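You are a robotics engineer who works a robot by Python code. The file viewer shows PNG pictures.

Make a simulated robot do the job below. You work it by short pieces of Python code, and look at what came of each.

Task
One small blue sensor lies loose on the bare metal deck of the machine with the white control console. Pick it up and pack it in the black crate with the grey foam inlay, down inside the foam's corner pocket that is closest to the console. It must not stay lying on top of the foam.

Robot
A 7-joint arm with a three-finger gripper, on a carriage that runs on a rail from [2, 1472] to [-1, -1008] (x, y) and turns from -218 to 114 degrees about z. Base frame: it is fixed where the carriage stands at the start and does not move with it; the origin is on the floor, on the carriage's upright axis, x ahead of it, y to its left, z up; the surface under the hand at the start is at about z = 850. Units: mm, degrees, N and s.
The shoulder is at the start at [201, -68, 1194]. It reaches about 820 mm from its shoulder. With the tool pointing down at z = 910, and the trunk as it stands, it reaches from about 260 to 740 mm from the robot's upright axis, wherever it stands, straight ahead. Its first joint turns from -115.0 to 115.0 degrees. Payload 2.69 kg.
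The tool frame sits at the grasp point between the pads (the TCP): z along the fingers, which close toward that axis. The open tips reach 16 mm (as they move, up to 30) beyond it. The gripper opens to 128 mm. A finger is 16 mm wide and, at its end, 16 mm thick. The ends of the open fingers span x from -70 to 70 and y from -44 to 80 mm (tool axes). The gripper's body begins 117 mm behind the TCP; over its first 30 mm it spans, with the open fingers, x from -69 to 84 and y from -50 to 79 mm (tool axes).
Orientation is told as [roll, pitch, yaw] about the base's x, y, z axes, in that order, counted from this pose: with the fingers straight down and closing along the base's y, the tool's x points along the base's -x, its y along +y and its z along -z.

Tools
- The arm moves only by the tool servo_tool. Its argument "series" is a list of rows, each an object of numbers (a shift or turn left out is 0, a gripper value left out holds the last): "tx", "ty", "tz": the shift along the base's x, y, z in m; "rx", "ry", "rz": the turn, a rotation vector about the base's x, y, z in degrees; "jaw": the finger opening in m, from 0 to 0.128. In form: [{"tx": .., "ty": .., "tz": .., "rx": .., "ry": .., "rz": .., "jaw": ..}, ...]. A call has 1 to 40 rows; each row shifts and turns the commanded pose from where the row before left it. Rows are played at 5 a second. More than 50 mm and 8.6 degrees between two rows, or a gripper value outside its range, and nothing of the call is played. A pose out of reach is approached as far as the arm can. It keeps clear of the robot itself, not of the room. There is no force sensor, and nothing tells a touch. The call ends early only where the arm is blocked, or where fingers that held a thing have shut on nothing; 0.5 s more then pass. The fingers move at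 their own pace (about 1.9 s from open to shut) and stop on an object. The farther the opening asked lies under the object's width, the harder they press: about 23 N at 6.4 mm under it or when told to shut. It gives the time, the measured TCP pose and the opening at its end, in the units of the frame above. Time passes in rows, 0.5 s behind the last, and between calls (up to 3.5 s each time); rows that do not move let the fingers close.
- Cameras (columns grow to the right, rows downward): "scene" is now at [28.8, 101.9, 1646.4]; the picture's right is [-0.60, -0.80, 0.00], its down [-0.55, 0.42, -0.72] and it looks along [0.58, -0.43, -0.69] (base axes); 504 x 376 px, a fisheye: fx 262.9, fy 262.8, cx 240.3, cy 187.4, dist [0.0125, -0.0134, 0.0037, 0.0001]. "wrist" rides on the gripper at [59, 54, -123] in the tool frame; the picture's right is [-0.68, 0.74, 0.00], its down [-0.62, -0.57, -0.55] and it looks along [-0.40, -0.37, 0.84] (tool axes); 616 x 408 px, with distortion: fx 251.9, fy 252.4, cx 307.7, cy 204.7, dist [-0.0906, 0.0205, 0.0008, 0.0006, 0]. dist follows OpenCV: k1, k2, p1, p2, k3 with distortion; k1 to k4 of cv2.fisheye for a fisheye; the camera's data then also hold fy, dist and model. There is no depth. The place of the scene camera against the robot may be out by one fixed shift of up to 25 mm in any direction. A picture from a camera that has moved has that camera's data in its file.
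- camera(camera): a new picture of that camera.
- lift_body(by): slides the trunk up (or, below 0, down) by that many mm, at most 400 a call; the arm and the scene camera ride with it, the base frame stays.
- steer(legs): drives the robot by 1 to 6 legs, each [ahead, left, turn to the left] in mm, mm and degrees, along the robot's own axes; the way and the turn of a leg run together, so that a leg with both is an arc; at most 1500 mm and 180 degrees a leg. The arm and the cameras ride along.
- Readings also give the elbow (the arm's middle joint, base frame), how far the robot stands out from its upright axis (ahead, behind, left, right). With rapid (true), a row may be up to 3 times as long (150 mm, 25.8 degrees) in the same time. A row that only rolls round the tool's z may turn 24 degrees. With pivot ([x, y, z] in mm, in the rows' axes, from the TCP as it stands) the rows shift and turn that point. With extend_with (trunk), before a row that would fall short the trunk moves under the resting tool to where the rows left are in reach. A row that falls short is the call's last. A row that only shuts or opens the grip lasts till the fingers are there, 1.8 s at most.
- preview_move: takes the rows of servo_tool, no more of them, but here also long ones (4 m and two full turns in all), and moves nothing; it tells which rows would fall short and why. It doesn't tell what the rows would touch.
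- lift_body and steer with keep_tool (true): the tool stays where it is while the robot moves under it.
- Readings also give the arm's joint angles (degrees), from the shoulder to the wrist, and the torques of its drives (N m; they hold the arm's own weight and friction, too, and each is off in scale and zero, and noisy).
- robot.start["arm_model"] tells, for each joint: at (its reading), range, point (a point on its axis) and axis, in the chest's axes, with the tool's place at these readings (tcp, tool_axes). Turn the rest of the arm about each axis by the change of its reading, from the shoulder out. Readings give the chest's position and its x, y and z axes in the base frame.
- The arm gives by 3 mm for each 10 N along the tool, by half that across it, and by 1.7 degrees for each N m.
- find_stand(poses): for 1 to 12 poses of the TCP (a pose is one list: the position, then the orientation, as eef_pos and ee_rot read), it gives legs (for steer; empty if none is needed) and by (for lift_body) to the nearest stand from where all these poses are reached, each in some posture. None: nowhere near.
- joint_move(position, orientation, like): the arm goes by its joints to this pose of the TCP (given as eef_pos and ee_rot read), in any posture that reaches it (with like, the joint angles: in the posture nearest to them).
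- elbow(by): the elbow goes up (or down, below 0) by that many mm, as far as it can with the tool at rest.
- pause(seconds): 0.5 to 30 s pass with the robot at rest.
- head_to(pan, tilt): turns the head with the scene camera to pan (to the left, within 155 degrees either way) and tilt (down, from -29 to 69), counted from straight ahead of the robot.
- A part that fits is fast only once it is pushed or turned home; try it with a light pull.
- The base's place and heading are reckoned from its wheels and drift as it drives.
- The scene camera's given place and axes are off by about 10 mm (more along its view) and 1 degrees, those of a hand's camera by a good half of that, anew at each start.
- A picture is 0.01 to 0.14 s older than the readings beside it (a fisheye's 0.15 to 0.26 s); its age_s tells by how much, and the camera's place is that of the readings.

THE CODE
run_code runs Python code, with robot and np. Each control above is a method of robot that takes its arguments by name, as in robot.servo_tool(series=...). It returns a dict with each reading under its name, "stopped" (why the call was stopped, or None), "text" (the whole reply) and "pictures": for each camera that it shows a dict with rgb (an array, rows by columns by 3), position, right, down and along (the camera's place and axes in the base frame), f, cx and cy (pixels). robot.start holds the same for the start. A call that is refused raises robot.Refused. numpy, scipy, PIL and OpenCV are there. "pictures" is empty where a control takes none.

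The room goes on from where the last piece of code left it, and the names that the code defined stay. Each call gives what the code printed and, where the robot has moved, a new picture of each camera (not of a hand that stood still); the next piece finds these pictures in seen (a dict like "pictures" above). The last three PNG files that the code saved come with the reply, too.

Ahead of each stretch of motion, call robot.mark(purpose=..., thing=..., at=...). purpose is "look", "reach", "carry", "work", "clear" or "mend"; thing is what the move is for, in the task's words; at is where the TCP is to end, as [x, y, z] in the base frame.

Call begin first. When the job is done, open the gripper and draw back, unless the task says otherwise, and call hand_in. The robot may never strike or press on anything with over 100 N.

Request:
begin()

```text
The code runs in /workdir/runs/start0.
time: 0.0
eef_pos: [454.9, -184.1, 1286.8]
ee_rot: [0.0, 0.0, 0.0]
grip_width: 127.9
joint angles: [25.9, -1.3, 3.4, 78.5, -41.7, 121.5, -66.2]
joint torques: [0.04, 0.14, -7.89, -5.25, 0.06, 0.01, 0.03]
elbow: [250.3, -93.7, 1502.8]
trunk travel left (down, up): [-831.0, 159.0]
robot x, y, heading: [-0.5, -1.0, 0.0]
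stands out: [534.0, 219.0, 1682.0, 1219.0]
chest position: [0.1, 0.2, 1214.2]
chest axes: [[1.0, 0.0, 0.0], [0.0, 1.0, 0.0], [0.0, 0.0, 1.0]]
head pan, tilt: [-37.0, 43.8]
at 0 s; pictures: scene, wrist
```

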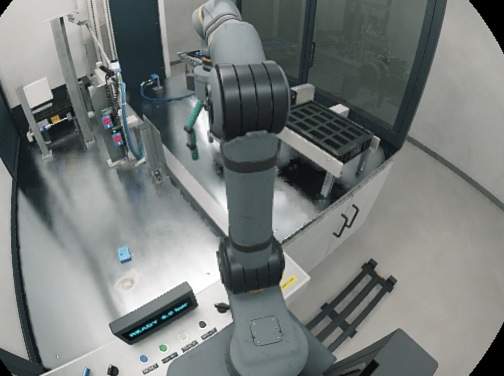

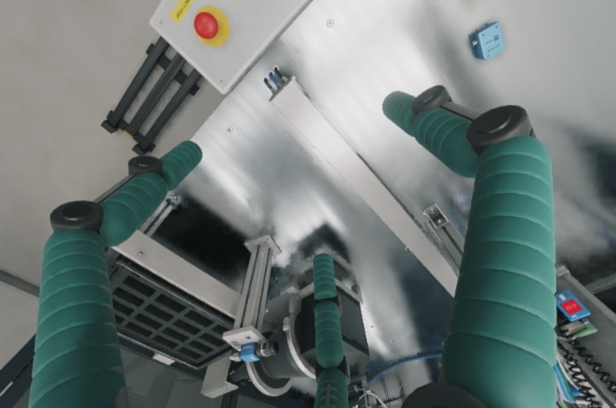

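```python
import numpy as np, cv2
from PIL import Image
s=robot.start
print(s.keys())
print(s['text'])
print(s['arm_model'])
for k,p in s['pictures'].items():
    print(k,{a:(b if a!='rgb' else b.shape) for a,b in p.items()})
def save(p,name,sc=3,box=None):
    im=p['rgb']
    if box: im=im[box[1]:box[3],box[0]:box[2]]
    im=cv2.resize(im,None,fx=sc,fy=sc,interpolation=cv2.INTER_CUBIC)
    Image.fromarray(im).save(name)
save(s['pictures']['scene'],'s0.png')
save(s['pictures']['wrist'],'w0.png')
```

```text
dict_keys(['stopped', 'text', 'time', 'eef_pos', 'ee_rot', 'grip_width', 'joint angles', 'joint torques', 'elbow', 'trunk travel left (down, up)', 'robot x, y, heading', 'stands out', 'chest position', 'chest axes', 'head pan, tilt', 'pictures', 'arm_model'])
time: 0.0
eef_pos: [454.9, -184.1, 1286.8]
ee_rot: [0.0, 0.0, 0.0]
grip_width: 127.9
joint angles: [25.9, -1.3, 3.4, 78.5, -41.7, 121.5, -66.2]
joint torques: [0.04, 0.14, -7.89, -5.25, 0.06, 0.01, 0.03]
elbow: [250.3, -93.7, 1502.8]
trunk travel left (down, up): [-831.0, 159.0]
robot x, y, heading: [-0.5, -1.0, 0.0]
stands out: [534.0, 219.0, 1682.0, 1219.0]
chest position: [0.1, 0.2, 1214.2]
chest axes: [[1.0, 0.0, 0.0], [0.0, 1.0, 0.0], [0.0, 0.0, 1.0]]
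head pan, tilt: [-37.0, 43.8]
{'at': [25.86, -1.34, 3.4, 78.46, -41.73, 121.48, -66.24], 'range': [[-112.0, 112.0], [-135.0, 135.0], [-18.0, 155.0], [2.0, 147.0], [-164.0, 164.0], [-164.0, 164.0], [-172.0, 172.0]], 'point': [[60.0, 0.0, -100.0], [201.3, -68.5, -20.0], [201.3, -68.5, 0.0], [248.7, -90.1, 284.6], [311.3, -118.7, 329.9], [454.1, -183.8, 352.4], [454.1, -183.8, 282.4]], 'axis': [[0.0, 0.0, -1.0], [0.0, 0.0, -1.0], [0.415, 0.9098, 0.0], [0.415, 0.9098, 0.0], [0.9006, -0.4108, 0.1416], [0.7929, 0.3486, -0.4998], [0.0003, 0.0003, -1.0]], 'slides': [False, False, False, False, False, False, False], 'tcp': [454.2, -183.7, 72.4], 'tool_axes': [[-1.0, 0.0005, -0.0003], [0.0005, 1.0, 0.0003], [0.0003, 0.0003, -1.0]]}
scene {'position': array([  28.8,  101.9, 1646.4]), 'right': array([-0.6019, -0.7986,  0.    ]), 'down': array([-0.5529,  0.4167, -0.7216]), 'along': array([ 0.5763, -0.4343, -0.6923]), 'f': 262.9, 'cx': 240.3, 'cy': 187.4, 'fy': 262.8, 'dist': array([ 0.0125, -0.0134,  0.0037,  0.0001]), 'model': 'fisheye', 'age_s': 0.199, 'rgb': (376, 504, 3)}
wrist {'position': array([ 394.5, -131. , 1410.1]), 'right': array([0.6772, 0.7357, 0.0008]), 'down': array([ 0.6146, -0.5662,  0.5492]), 'along': array([ 0.4045, -0.3715, -0.8357]), 'f': 251.9, 'cx': 307.7, 'cy': 204.7, 'fy': 252.4, 'dist': array([-0.0906,  0.0205,  0.0008,  0.0006,  0.    ]), 'model': 'radial', 'age_s': 0.032, 'rgb': (408, 616, 3)}
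at 0 s; pictures: s0.png, w0.png
```

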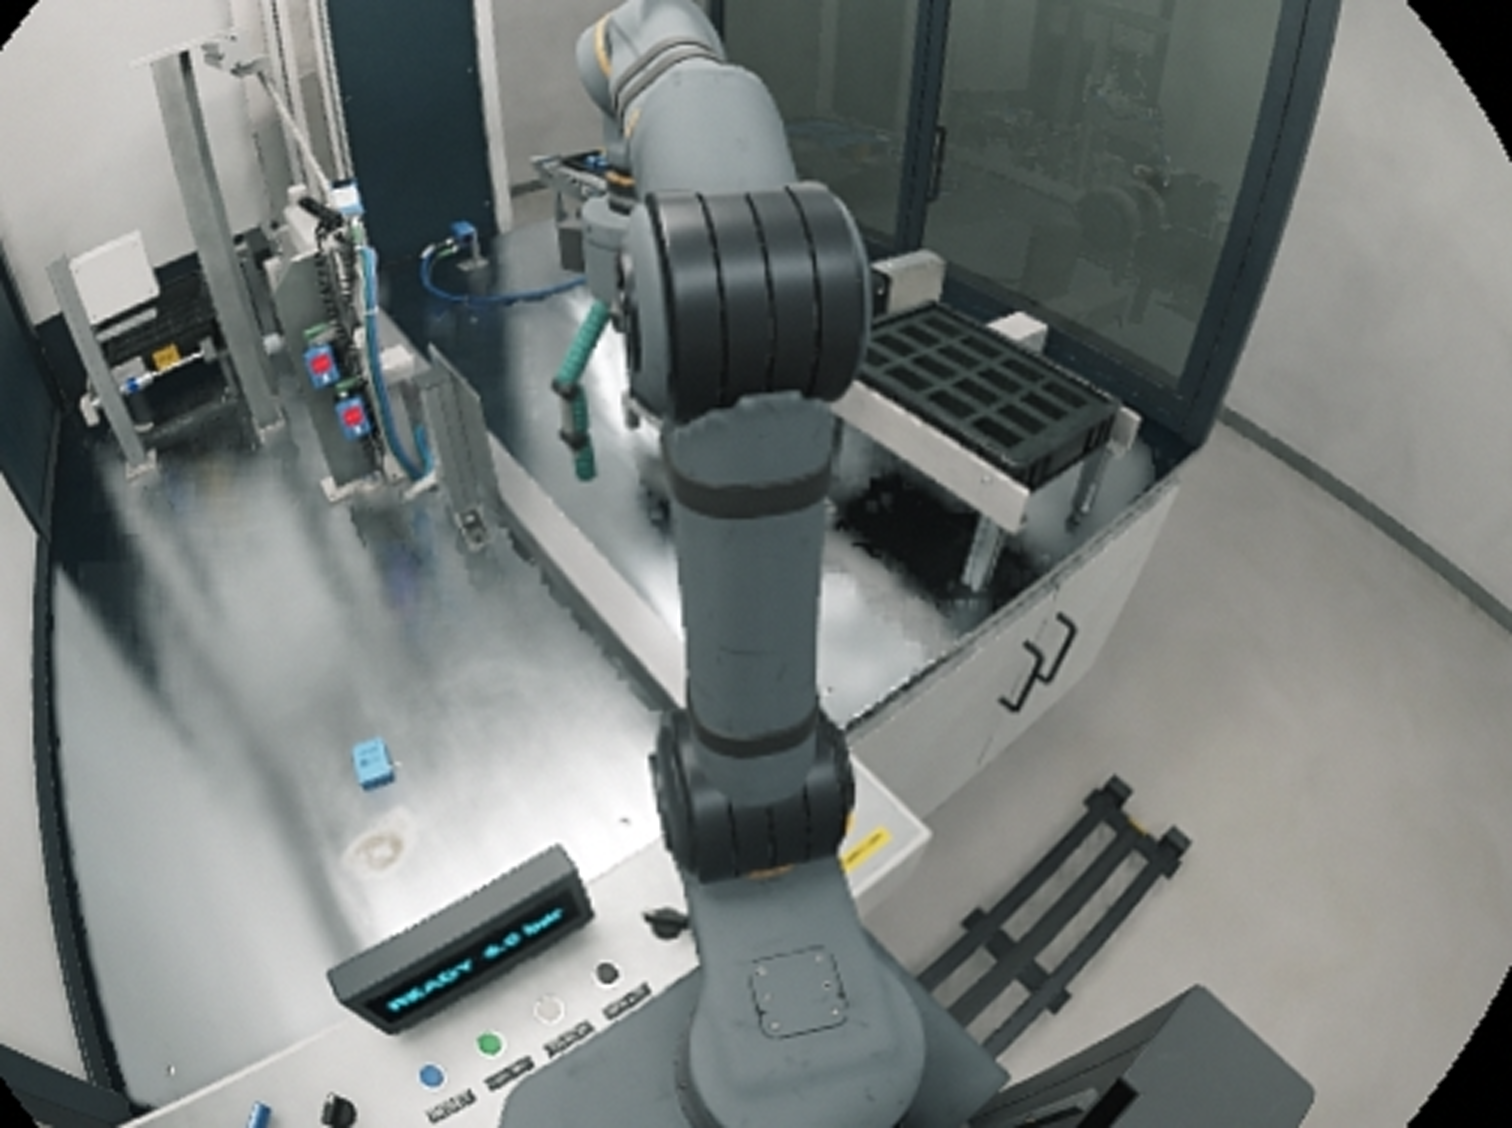

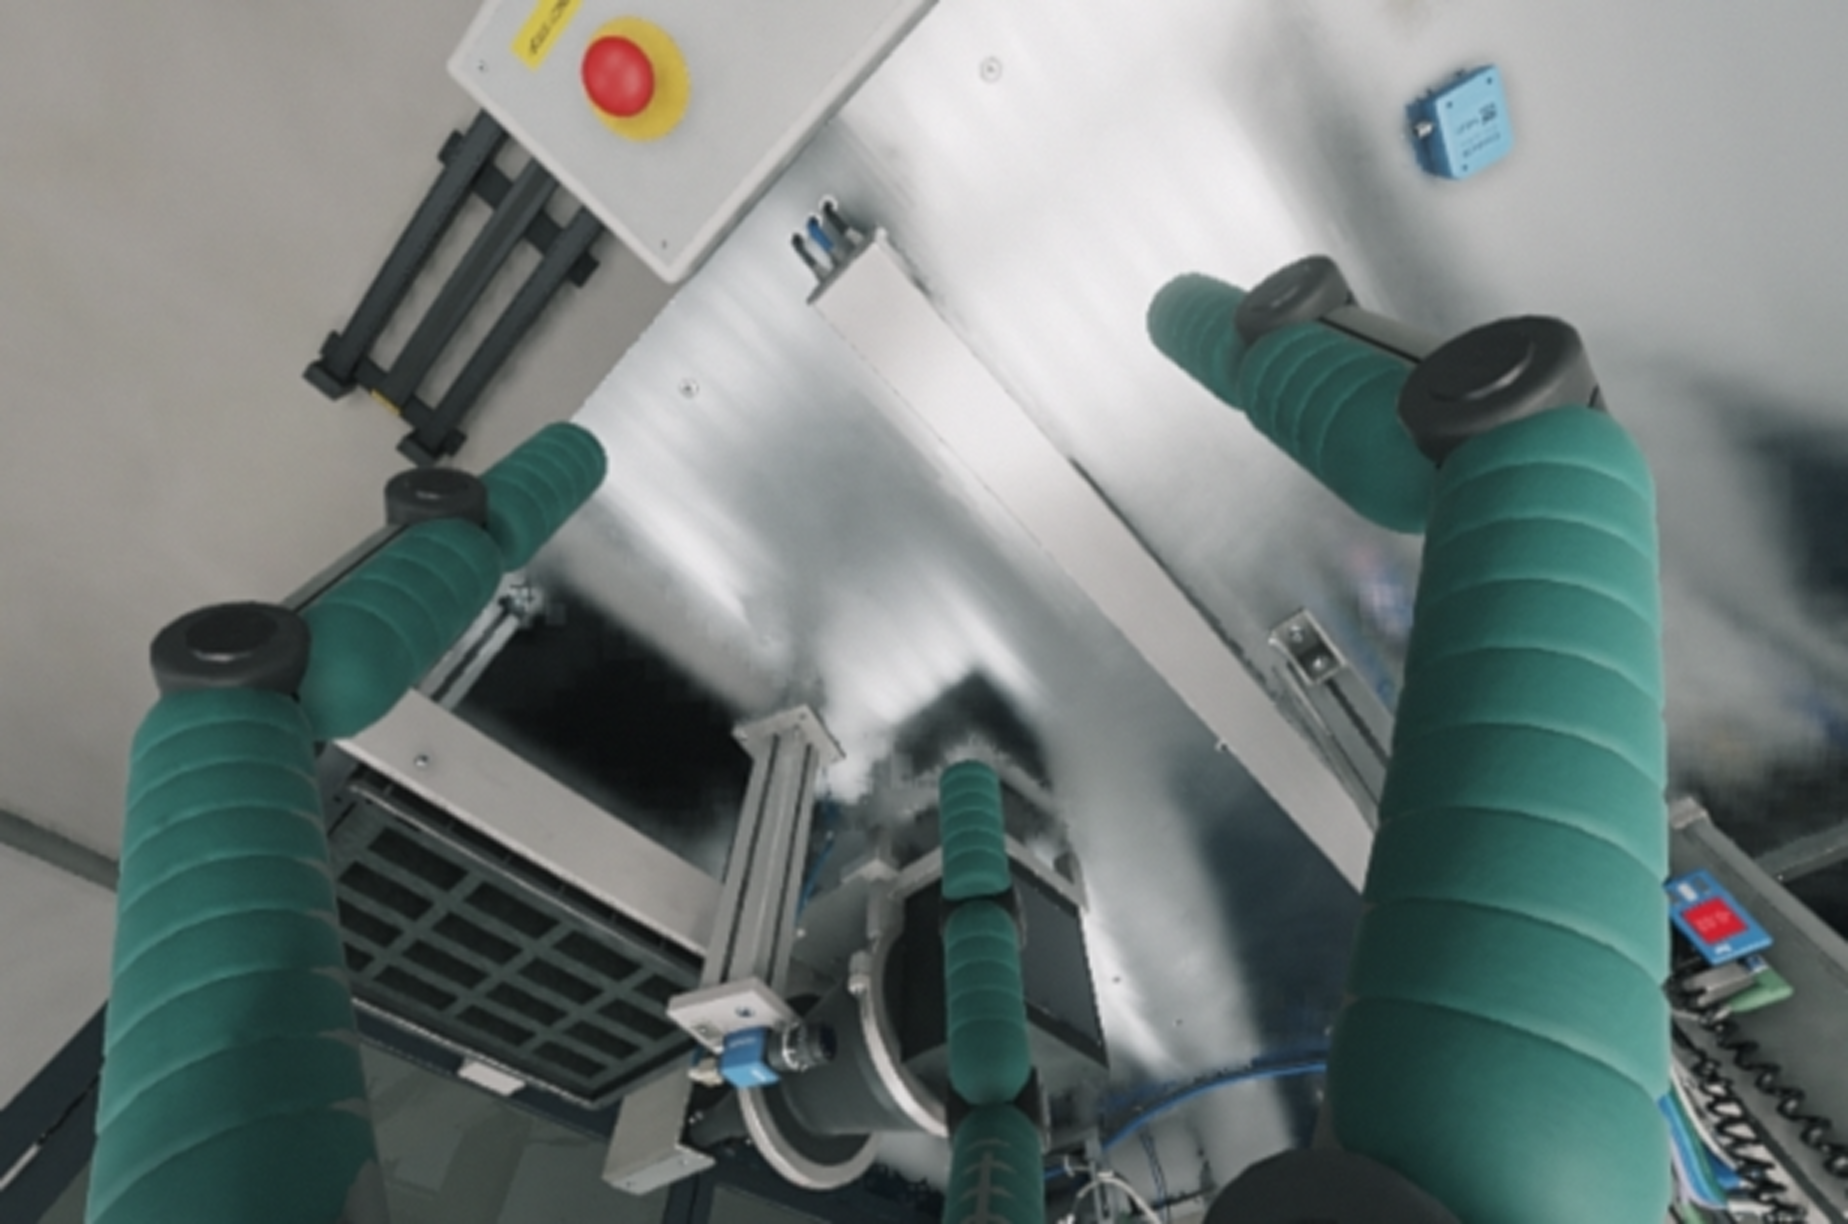

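```python
def K(p): return np.array([[p['f'],0,p['cx']],[0,p['fy'],p['cy']],[0,0,1.]])
def RR(p): return np.array([p['right'],p['down'],p['along']]).T
def ray(p,u,v):
    pt=np.array([[[u,v]]],float)
    if p['model']=='fisheye': n=cv2.fisheye.undistortPoints(pt,K(p),np.array(p['dist'],float))
    else: n=cv2.undistortPointsIter(pt,K(p),np.array(p['dist'],float),None,None,(3,100,1e-9))
    d=RR(p)@np.array([n[0,0,0],n[0,0,1],1]); return np.array(p['position'],float),d/np.linalg.norm(d)
def hit(p,u,v,z):
    o,d=ray(p,u,v); return o+d*(z-o[2])/d[2]
def proj(p,X):
    X=np.atleast_2d(np.array(X,float)); c=(X-p['position'])@RR(p)
    if p['model']=='fisheye': r,_=cv2.fisheye.projectPoints(c.reshape(-1,1,3),np.zeros(3),np.zeros(3),K(p),np.array(p['dist'],float))
    else: r,_=cv2.projectPoints(c.reshape(-1,1,3),np.zeros(3),np.zeros(3),K(p),np.array(p['dist'],float))
    return r.reshape(-1,2)
def tri(obs):
    A=np.zeros((3,3));b=np.zeros(3);rs=[]
    for p,u,v in obs:
        o,d=ray(p,u,v);M=np.eye(3)-np.outer(d,d);A+=M;b+=M@o;rs.append((o,M))
    X=np.linalg.solve(A,b); return X,[round(float(np.linalg.norm(M@(X-o))),1) for o,M in rs]
def crop(p,name,box,sc=10,gamma=1,grid=10):
    from PIL import ImageDraw
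    im=p['rgb'][box[1]:box[3],box[0]:box[2]]
    im=(255*(im/255.)**gamma).astype(np.uint8)
    im=cv2.resize(im,None,fx=sc,fy=sc,interpolation=cv2.INTER_CUBIC)
    I=Image.fromarray(im);d=ImageDraw.Draw(I)
    for u in range((box[0]//grid+1)*grid,box[2],grid):
        x=(u-box[0]+.5)*sc; d.line([x,0,x,8],fill=(255,0,0)); d.text((x+2,8),str(u),fill=(255,0,0))
    for v in range((box[1]//grid+1)*grid,box[3],grid):
        y=(v-box[1]+.5)*sc; d.line([0,y,8,y],fill=(255,0,0)); d.text((10,y-4),str(v),fill=(255,0,0))
    I.save(name)
S0=s['pictures']['scene'];W0=s['pictures']['wrist']
np.set_printoptions(precision=1,suppress=True)
print(tri([(S0,123.5,253),(W0,490.5,40.5)]))
crop(S0,'a.png',(104,235,144,275),20)
crop(W0,'b.png',(455,10,520,70),14)
crop(S0,'c.png',(275,75,395,200),9,0.6)
```

```text
(array([629.2, 148.4, 877.9]), [19.0, 19.0])
at 0 s; pictures: a.png, b.png, c.png
```

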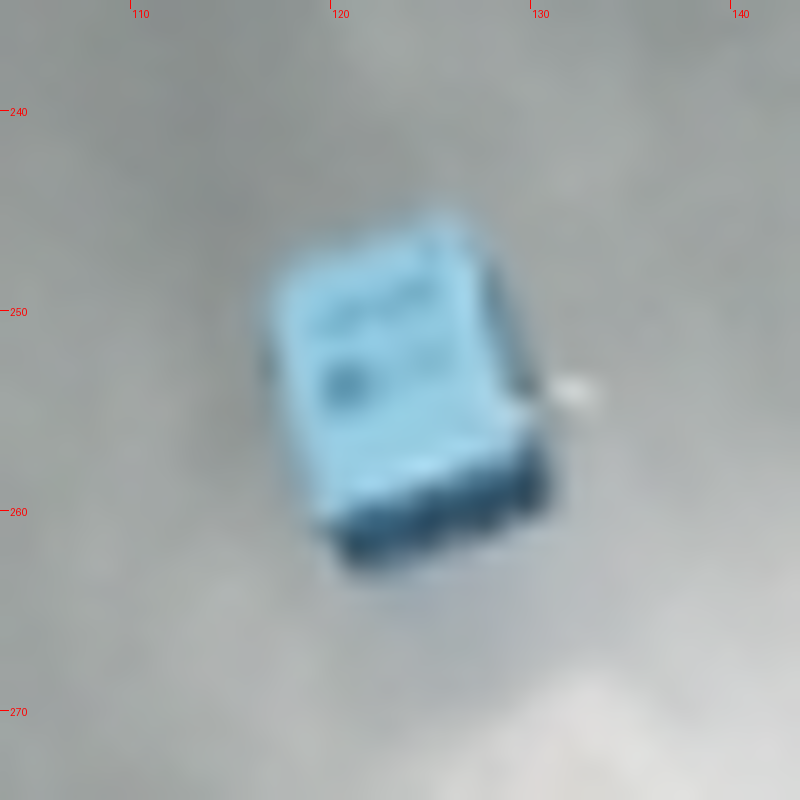

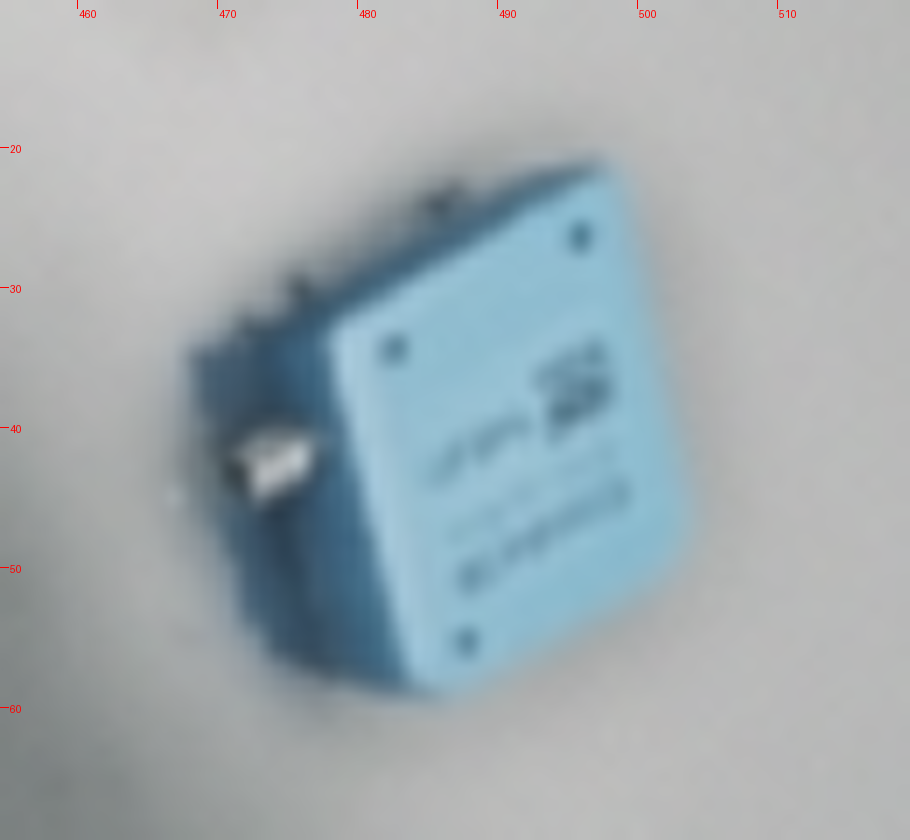

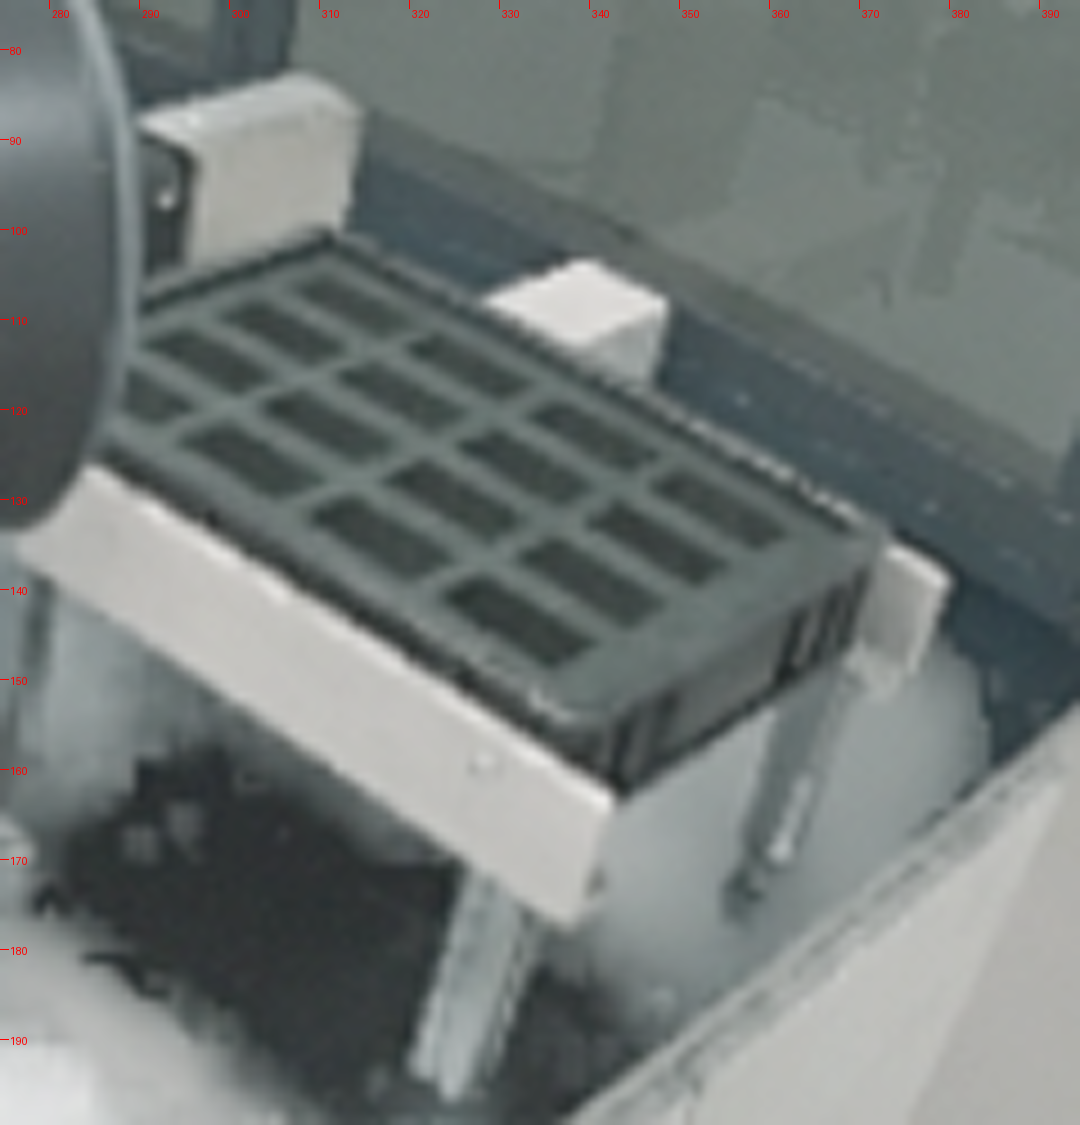

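```python
crop(W0,'b.png',(95,185,295,408),6,0.6)
for z in (850,870,875):
    print(z,hit(S0,123.5,253,z),hit(W0,490.5,40.5,z))
    print([hit(W0,u,v,z) for u,v in [(478,32.5),(498.5,21),(504,48),(484,60)]])
    print([hit(S0,u,v,z) for u,v in [(130,256.5),(119.5,260.5),(116.8,248.3),(126.5,245)]])
print('deck screw',tri([(S0,625/3,820/3),(W0,990/3,68/3)]),hit(S0,208,273,850),hit(W0,329.7,22.3,850))
print('deck screw2',tri([(S0,829/3,690/3),(W0,688/3,388/3)]),hit(S0,276,229.7,850),hit(W0,229,129,850))
print('console corner',tri([(S0,930/3,833/3),(W0,448/3,68/3)]))
print('rail screw',tri([(S0,328.3,159),(W0,421/3,761/3)]))
crop(S0,'a.png',(180,200,330,310),8,1)
```

```text
850 [671.6 162.3 850. ] [624.8 146.  850. ]
[array([595.5, 132.2, 850. ]), array([603.6, 171.4, 850. ]), array([655.6, 162.4, 850. ]), array([649.4, 121.3, 850. ])]
[array([642.8, 145.6, 850. ]), array([649.1, 188.5, 850. ]), array([707.2, 178.5, 850. ]), array([699.5, 138.2, 850. ])]
870 [655.5 160.7 870. ] [616.6 136.2 870. ]
[array([588.3, 122.8, 870. ]), array([596.1, 160.6, 870. ]), array([646.3, 152. , 870. ]), array([640.3, 112.3, 870. ])]
[array([627.4, 144.5, 870. ]), array([633.5, 186.3, 870. ]), array([690.1, 176.6, 870. ]), array([682.6, 137.3, 870. ])]
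875 [651.5 160.4 875. ] [614.5 133.7 875. ]
[array([586.5, 120.5, 875. ]), array([594.3, 157.9, 875. ]), array([643.9, 149.3, 875. ]), array([638.1, 110.1, 875. ])]
[array([623.5, 144.2, 875. ]), array([629.6, 185.8, 875. ]), array([685.9, 176.1, 875. ]), array([678.4, 137. , 875. ])]
deck screw (array([402.2, -66.2, 876.7]), [13.3, 13.3]) [424.7 -60.3 850. ] [394.5 -75.  850. ]
deck screw2 (array([ 397.9, -344.2,  899.9]), [6.5, 6.5]) [ 425.1 -366.3  850. ] [ 395.2 -372.4  850. ]
console corner (array([ 184.8, -295.2,  909.9]), [5.8, 5.8])
rail screw (array([ 422.2, -593.4, 1080.2]), [5.4, 5.4])
at 0 s; pictures: b.png, a.png
```

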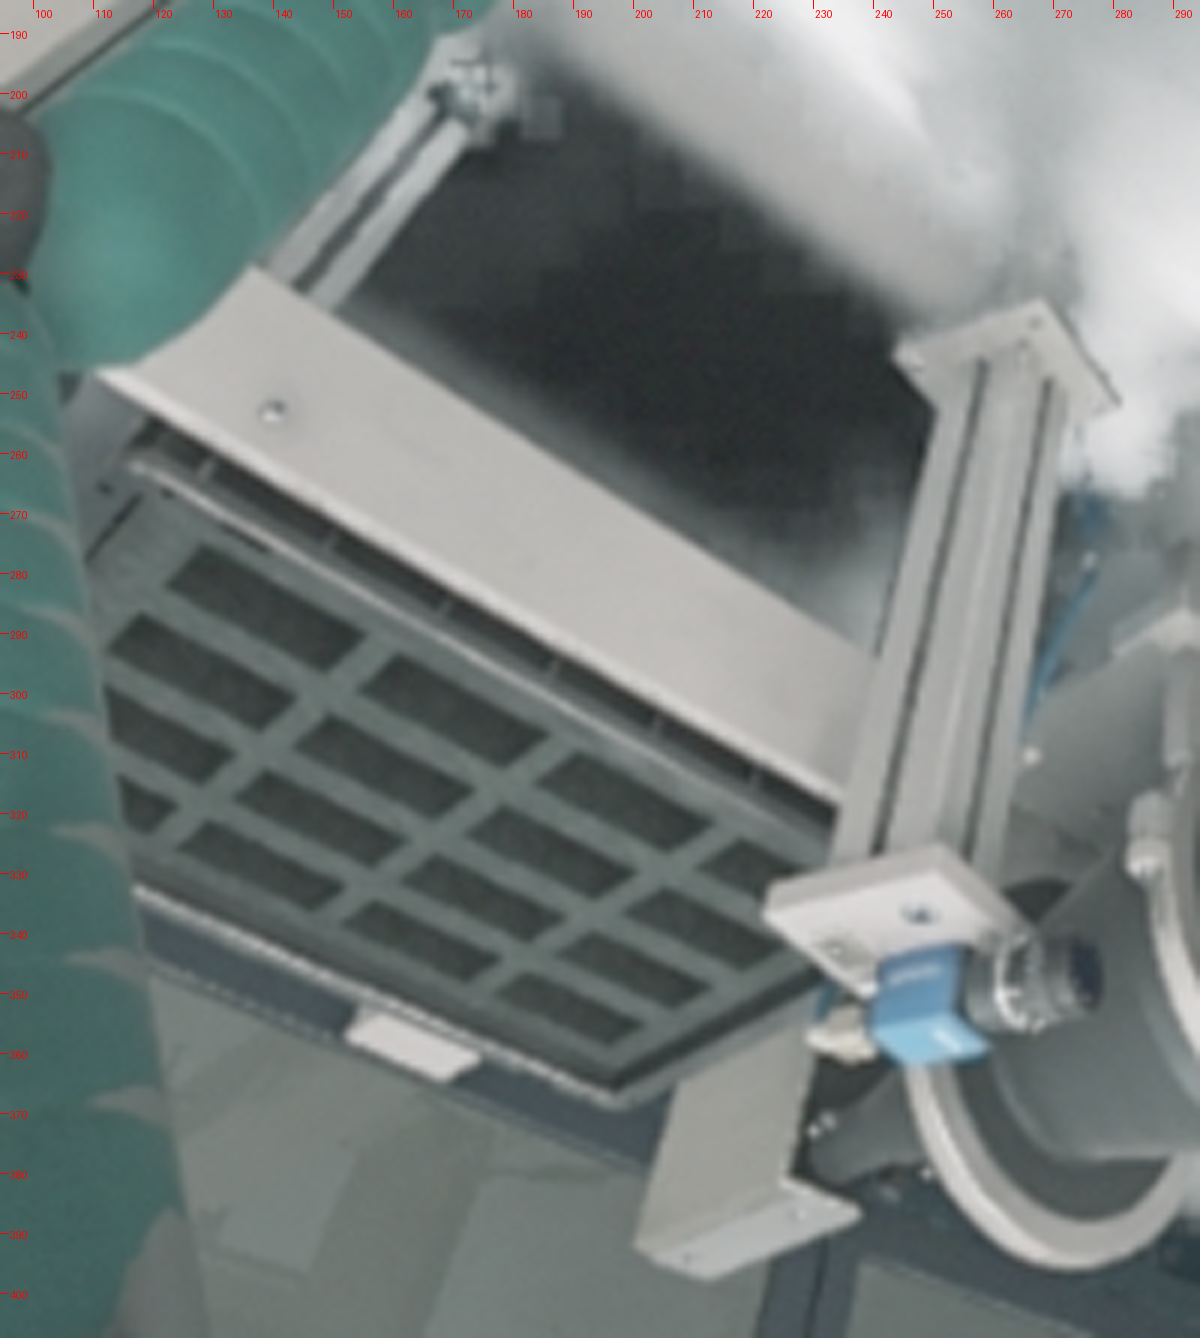

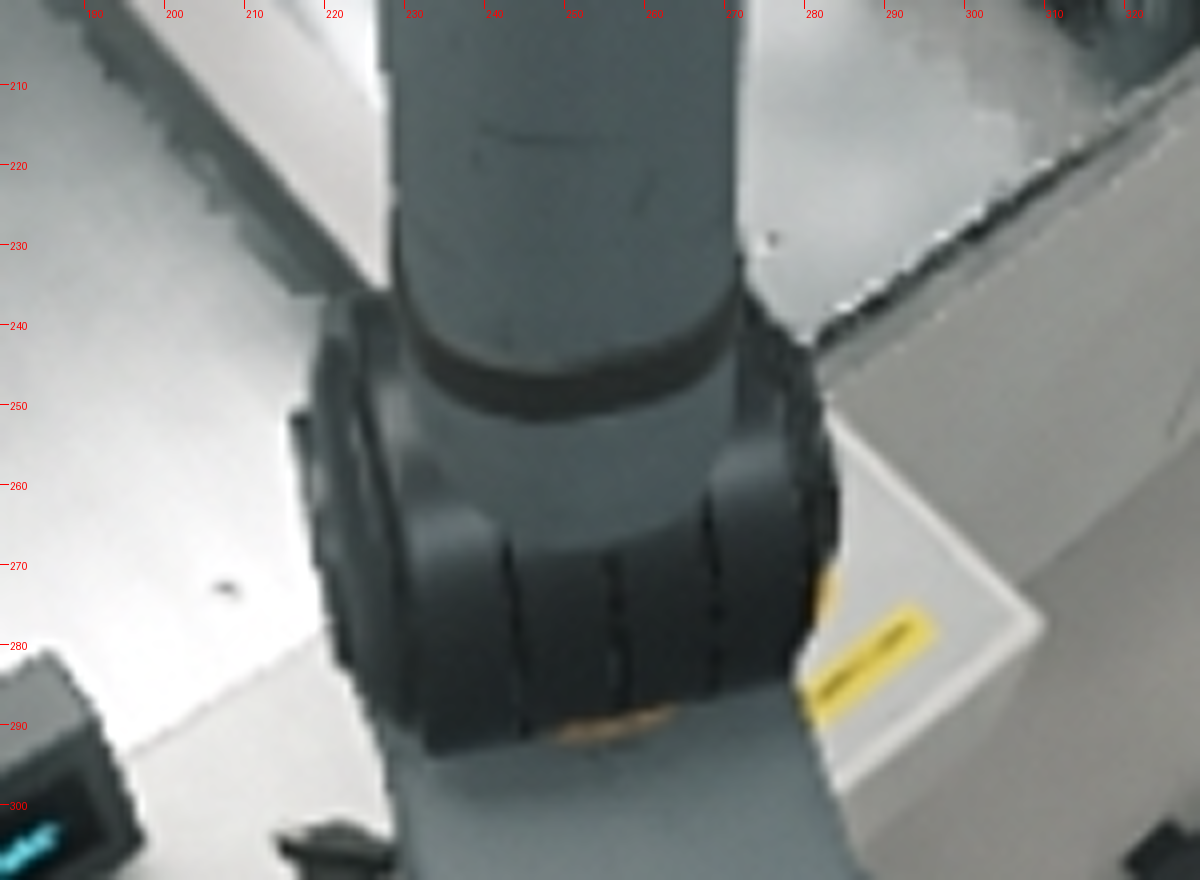

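```python
from scipy.optimize import least_squares
from scipy.spatial.transform import Rotation as Rot
def corr(p,c):
    q=dict(p);R=RR(p)
    if p['model']=='fisheye': q['position']=p['position']+c[0:3]; R2=R@Rot.from_rotvec(c[3:6],degrees=True).as_matrix()
    else: q['position']=p['position']+R@c[6:9]; R2=R@Rot.from_rotvec(c[9:12],degrees=True).as_matrix()
    q['right'],q['down'],q['along']=R2.T; return q
pts={
'sA':[(S0,130,256.5),(W0,478,32.5)],'sB':[(S0,119.5,260.5),(W0,498.5,21)],'sC':[(S0,116.8,248.3),(W0,504,48)],'sD':[(S0,126.5,245),(W0,484,60)],
'd1':[(S0,207.7,273),(W0,329.7,22.3)],'d2':[(S0,276,229.3),(W0,229,129)],
'cc':[(S0,310,277.3),(W0,148.6,22.3)],'rs':[(S0,328.3,159),(W0,140,253)],
'p00a':[(S0,336,149),(W0,128.5,274.8)],'p00b':[(S0,323.5,141.3),(W0,155.7,290)],'p00c':[(S0,328.5,138.2),(W0,149,296.8)],'p00d':[(S0,340.8,145.3),(W0,122,281.7)],
'p33a':[(S0,315.5,111.7),(W0,181.5,346)],'p33b':[(S0,306.5,106.5),(W0,202,355)],'p33c':[(S0,311,104.7),(W0,196.5,359)],'p33d':[(S0,320.5,109.5),(W0,176.3,350.2)],
'railtop':[(S0,342.7,163),(W0,110.5,246.3)],'cratefar':[(S0,311,99.7),(W0,197.5,369)],
'blk1':[(S0,340,103.3),(W0,168.3,364.7)],'blk2':[(S0,348.7,108),(W0,152,357.5)],
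'brk':[(S0,314.5,87),(W0,200,392.3)],
'railend':[(S0,1138/3,827/3),(W0,386/3,401/3)],
}
zc={'d1':(850,3),'d2':(850,3)}
def bundle(pts,zc,extra=None):
    names=list(pts)
    X0=np.array([tri(pts[n])[0] for n in names])
    def f(x):
        c=x[:12];X=x[12:].reshape(-1,3);r=list(c/np.array([15,15,15,.7,.7,.7,3.5,3.5,5,.4,.4,.4]))
        cache={}
        for n,Xi in zip(names,X):
            for p,u,v in pts[n]:
                if id(p) not in cache: cache[id(p)]=corr(p,c)
                r+=list((proj(cache[id(p)],Xi)[0]-[u,v])/.5)
            if n in zc: r.append((Xi[2]-zc[n][0])/zc[n][1])
        if extra: r+=list(extra(dict(zip(names,X)),c))
        return np.array(r)
    o=least_squares(f,np.r_[np.zeros(12),X0.ravel()],loss='soft_l1',f_scale=2)
    return o.x[:12],dict(zip(names,o.x[12:].reshape(-1,3))),o.cost
c,X,cost=bundle(pts,zc)
print(c,cost)
for n in X: print(n,X[n])
```

```text
[-12.5 -12.9 -23.   -0.2   0.4  -0.2   0.9   0.7  -2.    0.1   0.1   0.1] 5.38322706195499
sA [589.3 125.7 870.7]
sB [599.2 166.5 865.4]
sC [648.1 155.5 870.2]
sD [644.1 117.5 866.1]
d1 [394.8 -72.3 849.7]
d2 [ 395.4 -370.8  850.2]
cc [ 169.1 -308.9  883. ]
rs [ 423.6 -647.1 1033.7]
p00a [ 434.9 -708.2 1051.4]
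p00b [ 504.3 -714.9 1046.8]
p00c [ 505.2 -750.3 1048.5]
p00d [ 434.5 -739.2 1054.9]
p33a [ 663.1 -847.  1073.6]
p33b [ 744.6 -879.3 1057.6]
p33c [ 752.3 -925.  1053.3]
p33d [ 673.5 -901.2 1064.9]
railtop [ 369.4 -667.8 1041.6]
cratefar [ 778.7 -953.8 1065.9]
blk1 [  821.5 -1337.8   934.3]
blk2 [  736.4 -1310.    944.4]
brk [  899.1 -1132.6  1060.4]
railend [   -4.2 -1177.9    17.9]
at 0 s; pictures: none, as the robot has not moved
```

```python
from PIL import ImageDraw
def ortho(p,name,z,xr,yr,sc=2,gamma=1,grid=50):
    xs=np.arange(xr[1],xr[0],-1/sc);ys=np.arange(yr[1],yr[0],-1/sc)
    XX,YY=np.meshgrid(xs,ys,indexing='ij')
    uv=proj(p,np.c_[XX.ravel(),YY.ravel(),np.full(XX.size,z)]).reshape(*XX.shape,2).astype(np.float32)
    im=cv2.remap(p['rgb'],uv[...,0],uv[...,1],cv2.INTER_CUBIC)
    im=(255*(im/255.)**gamma).astype(np.uint8)
    I=Image.fromarray(im);d=ImageDraw.Draw(I)
    for x in range(int(np.ceil(xr[0]/grid))*grid,xr[1],grid):
        for y in range(int(np.ceil(yr[0]/grid))*grid,yr[1],grid):
            a,b=(yr[1]-y)*sc,(xr[1]-x)*sc;d.line([a-2,b,a+2,b],fill=(255,0,0));d.line([a,b-2,a,b+2],fill=(255,0,0))
            if x+grid>=xr[1]: d.text((a,0),str(y),fill=(255,0,0))
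        d.text((0,(xr[1]-x)*sc),str(x),fill=(255,0,0))
    I.save(name)
W0c=corr(W0,c);S0c=corr(S0,c)
ortho(W0c,'a.png',1050,(340,840),(-1050,-600),2,.6)
ortho(S0c,'b.png',1050,(340,840),(-1050,-600),2,.6)
print('leg',hit(W0c,172,203,850),hit(S0c,323,196,850))
print('post base',[hit(W0c,u,v,858) for u,v in [(243,243),(268,234),(281.5,251.5)]])
for z in (1100,1150,1200,1250): print(z,hit(W0c,250,356,z),hit(W0c,251,325,z),hit(W0c,222,337,z))
ortho(W0c,'c.png',870,(570,670),(80,190),8,1,10)
```

```text
leg [ 411.3 -646.3  850. ] [ 399.9 -649.7  850. ]
post base [array([ 632.2, -606.2,  858. ]), array([ 659. , -526.1,  858. ]), array([ 732.6, -546.8,  858. ])]
1100 [ 787.4 -694.2 1100. ] [ 695.  -577.9 1100. ] [ 682.9 -671.6 1100. ]
1150 [ 724.5 -603.8 1150. ] [ 646.9 -506.2 1150. ] [ 636.7 -584.8 1150. ]
1200 [ 661.6 -513.4 1200. ] [ 598.8 -434.4 1200. ] [ 590.6 -498.1 1200. ]
1250 [ 598.7 -423.1 1250. ] [ 550.7 -362.7 1250. ] [ 544.4 -411.3 1250. ]
at 0 s; pictures: a.png, b.png, c.png
```

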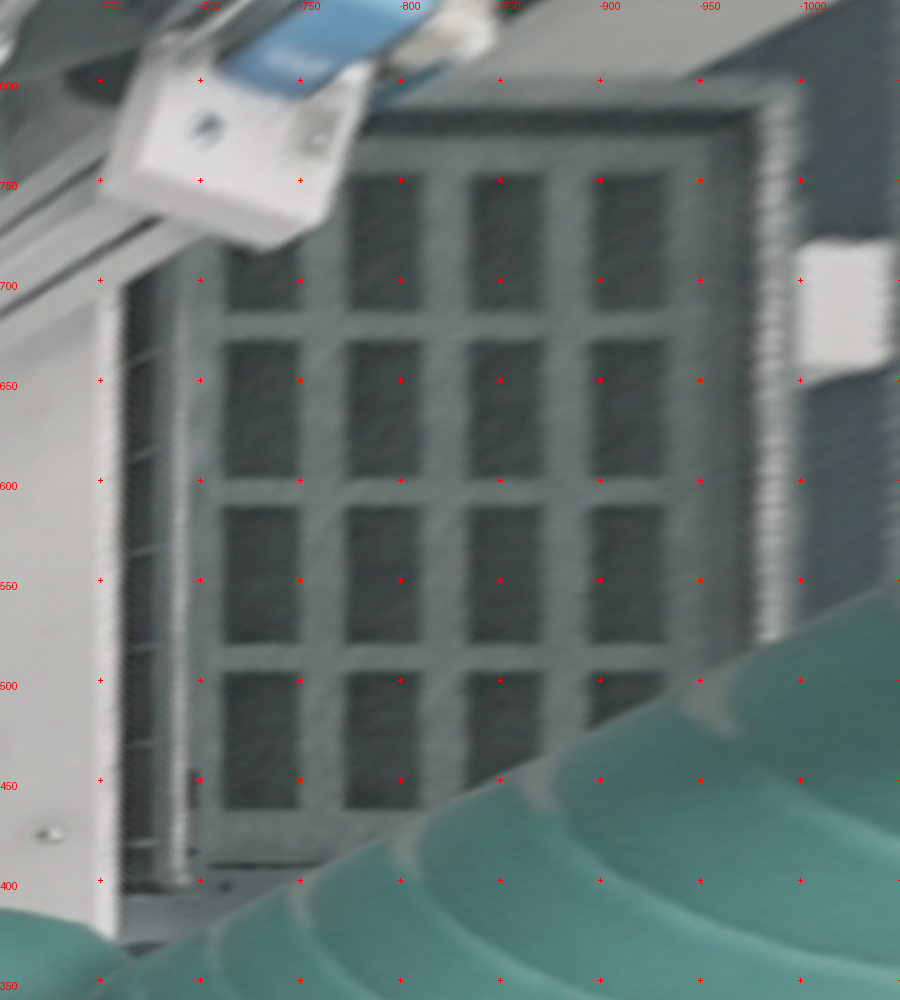

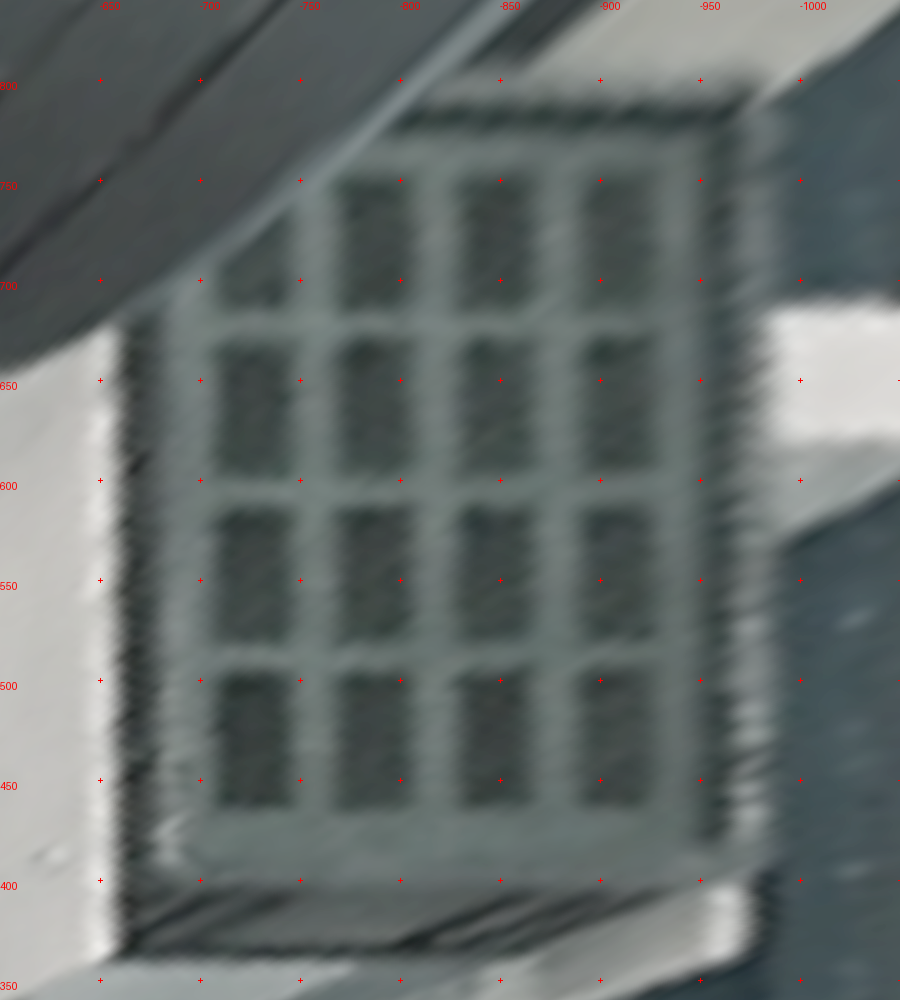

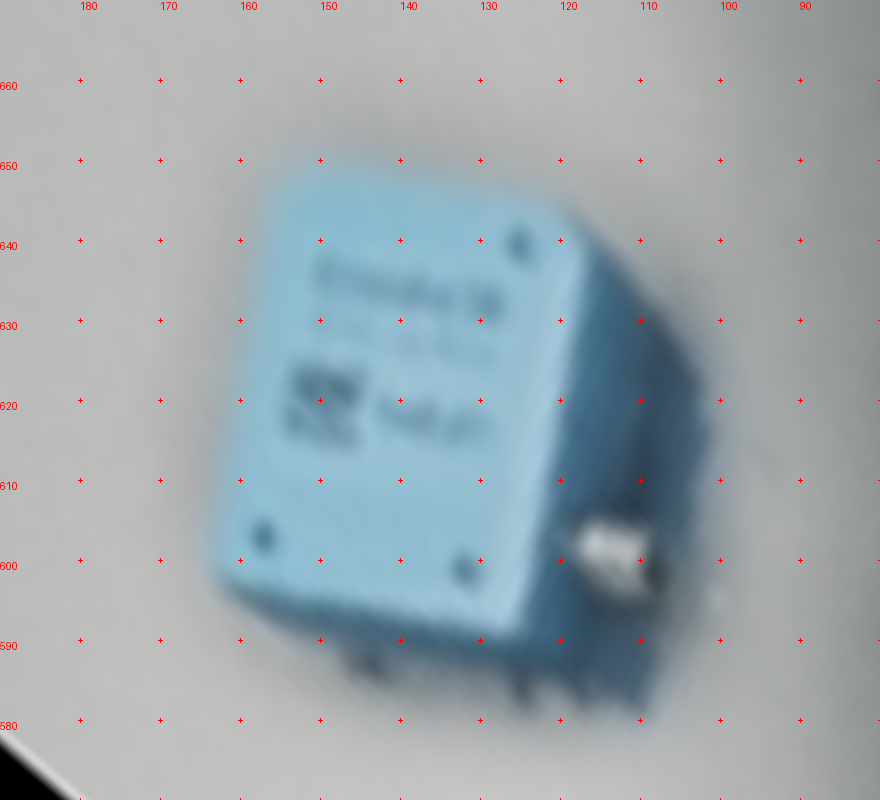

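```python
R0=np.diag([-1.,1,-1])
def Rtool(rpy): return Rot.from_euler('xyz',rpy,degrees=True).as_matrix()@R0
def rpy(R): return Rot.from_matrix(R@R0.T).as_euler('xyz',degrees=True)
def totool(p,pos,rot):
    R=Rtool(rot);q=dict(p);q['position']=R.T@(p['position']-np.array(pos))
    for k in('right','down','along'):q[k]=R.T@p[k]
    return q
WT=totool(W0,s['eef_pos'],s['ee_rot']);print(WT['position'])
I=Image.fromarray(cv2.resize(W0['rgb'],None,fx=3,fy=3,interpolation=cv2.INTER_CUBIC));d=ImageDraw.Draw(I)
for a in (90,210,330):
    for z in (16,8,0,-10,-20,-30,-40,-50,-60,-70):
        u,v=(proj(WT,[72*np.cos(np.radians(a)),72*np.sin(np.radians(a)),z])[0]+.5)*3
        d.ellipse([u-3,v-3,u+3,v+3],fill=(255,0,0));d.text((u+5,v),str(z),fill=(255,255,0))
I.save('a.png')
am=s['arm_model']
def fk(q,chest=(0,0,1214.2)):
    T=np.eye(4);P=[]
    for i in range(7):
        p=np.array(am['point'][i]);a=np.array(am['axis'][i]);a=a/np.linalg.norm(a)
        P.append(T[:3,:3]@p+T[:3,3]+chest)
        R=Rot.from_rotvec(a*np.radians(q[i]-am['at'][i])).as_matrix();M=np.eye(4);M[:3,:3]=R;M[:3,3]=p-R@p;T=T@M
    return T[:3,:3]@am['tcp']+T[:3,3]+chest,T[:3,:3]@np.array(am['tool_axes']).T,np.array(P)
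def rows_to(p0,Ra,p1,Rb,n=None,jaw=None,step=35,ang=6.5,ease=True):
    dp=np.array(p1,float)-np.array(p0,float);rv=Rot.from_matrix(Rb@Ra.T).as_rotvec(degrees=True)
    if n is None: n=int(max(np.ceil(np.linalg.norm(dp)/step),np.ceil(np.linalg.norm(rv)/ang),1))+(2 if ease else 0)
    w=np.ones(n)
    if ease and n>=4: w[0]=w[-1]=.35;w[1]=w[-2]=.75
    w/=w.sum();rows=[]
    for k in w:
        r=dict(zip(('tx','ty','tz','rx','ry','rz'),map(float,np.r_[dp*k/1000,rv*k])))
        if jaw is not None:r['jaw']=jaw/1000
        rows.append(r)
    return rows
Rg=Rtool([62,0,-10]);pg=np.array([617,130,864])+19.6*Rg[:,1]-20*Rg[:,2]
print(pg)
print(robot.preview_move(series=rows_to(s['eef_pos'],R0,pg,Rg))['text'])
print(robot.find_stand(poses=[list(map(float,pg))+[62,0,-10]])['text'])
print('duct',[hit(W0c,u/3,v/3,890) for u,v in [(880,235),(812,300),(1375,850)]],'bracket',hit(W0c,1305/3,612/3,852))
```

```text
[  60.4   53.1 -123.3]
[615.5 121.7 890.7]
every row is in reach
legs: []
by: 0.0
duct [array([ 417.9, -186.9,  890. ]), array([ 415.8, -247.4,  890. ]), array([1208.1, -206.8,  890. ])] bracket [ 898.5 -122.3  852. ]
at 0 s; pictures: scene, wrist, a.png
```

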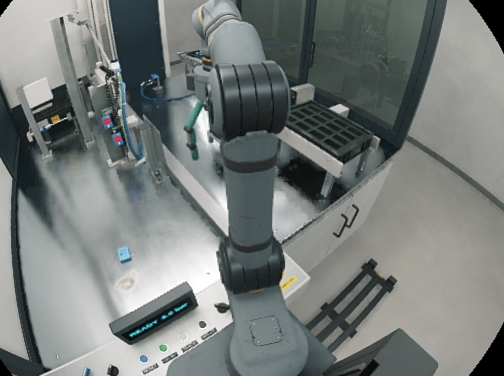

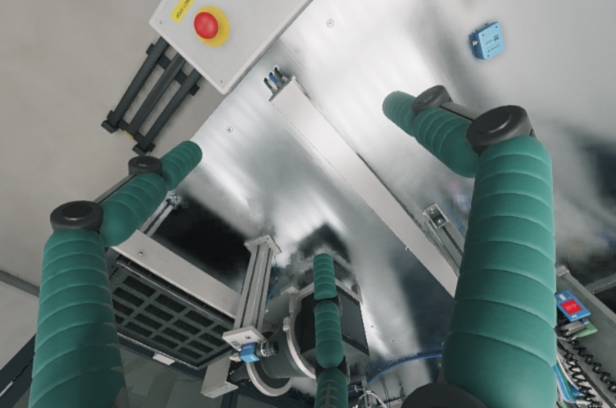

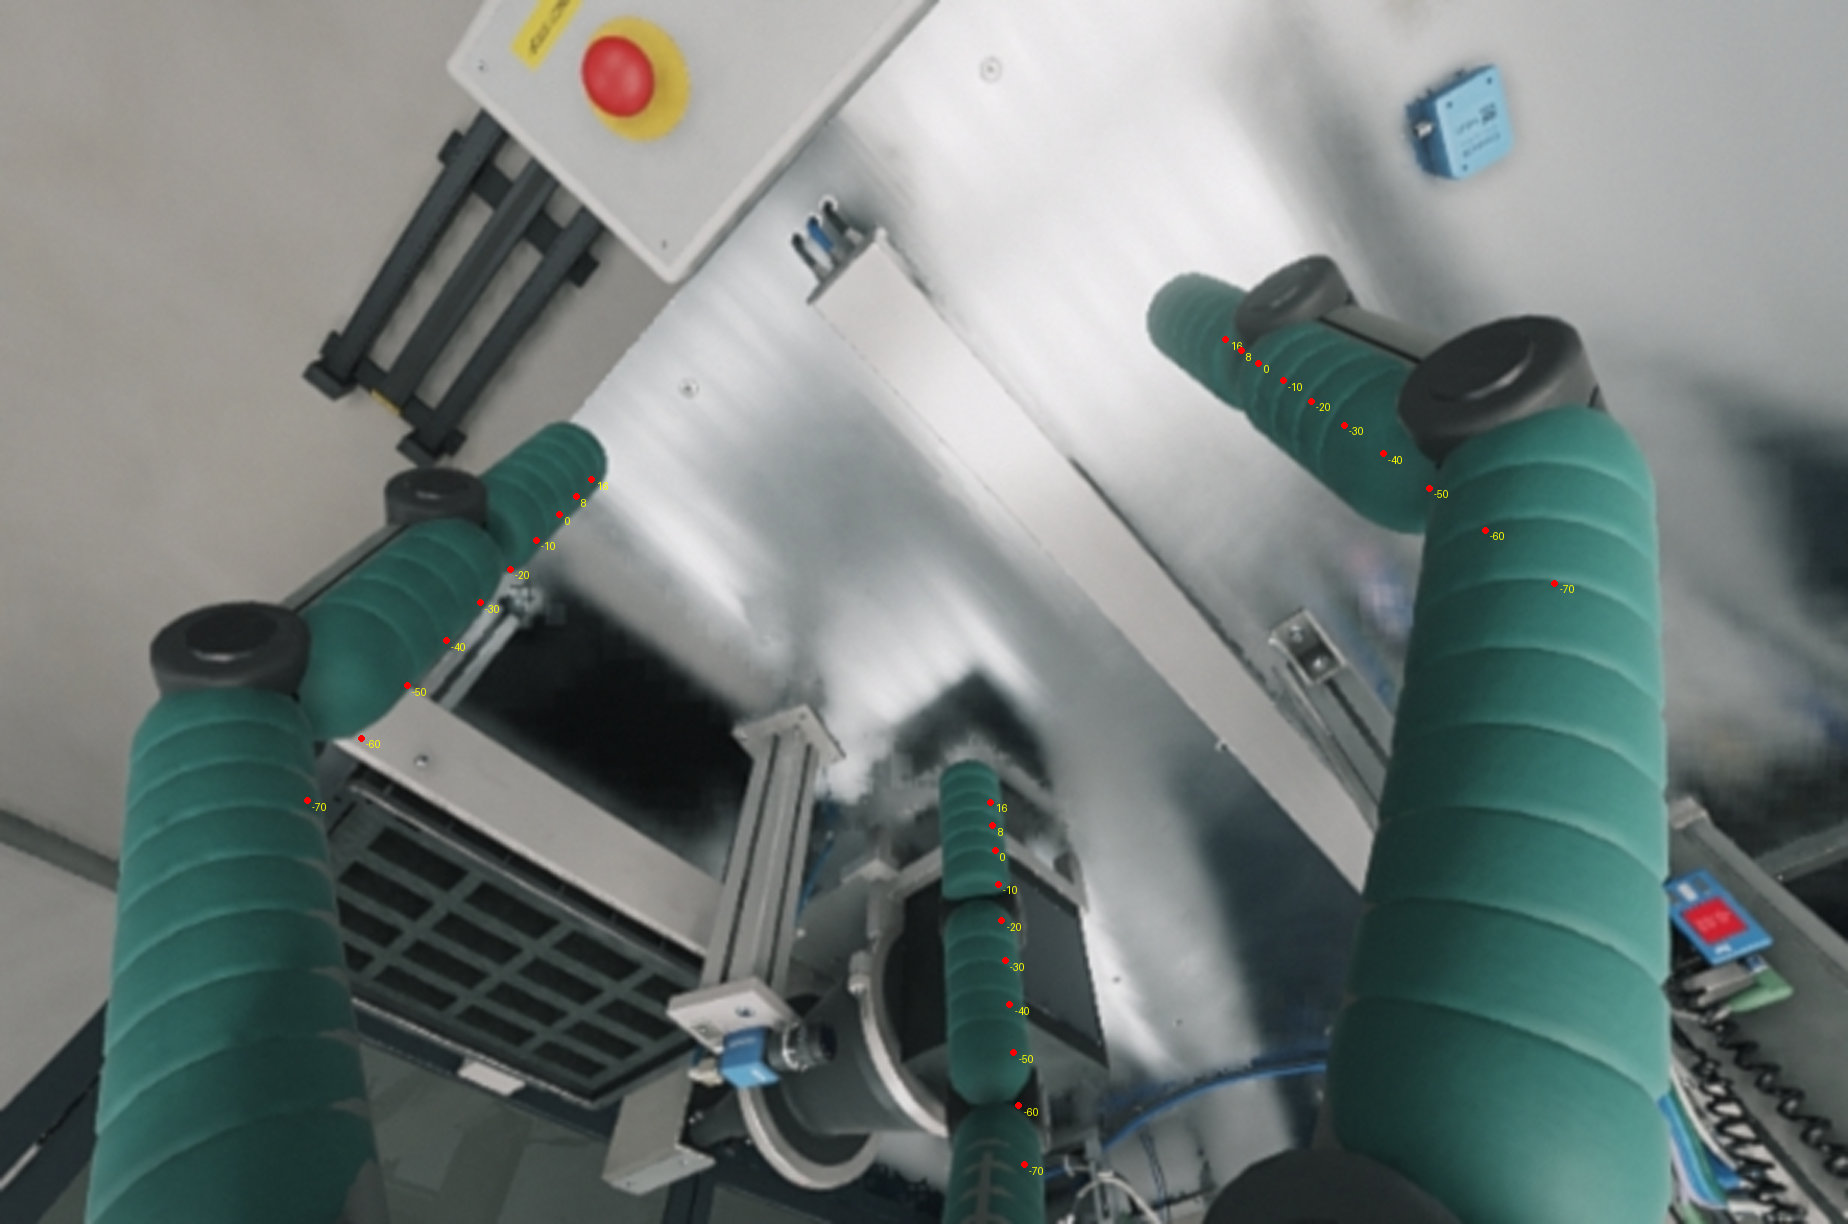

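```python
crop(W0,'a.png',(120,125,215,205),11)
crop(W0,'b.png',(370,75,465,155),11)
crop(W0,'c.png',(290,240,360,390),7)
```

```text
at 0 s; pictures: a.png, b.png, c.png
```

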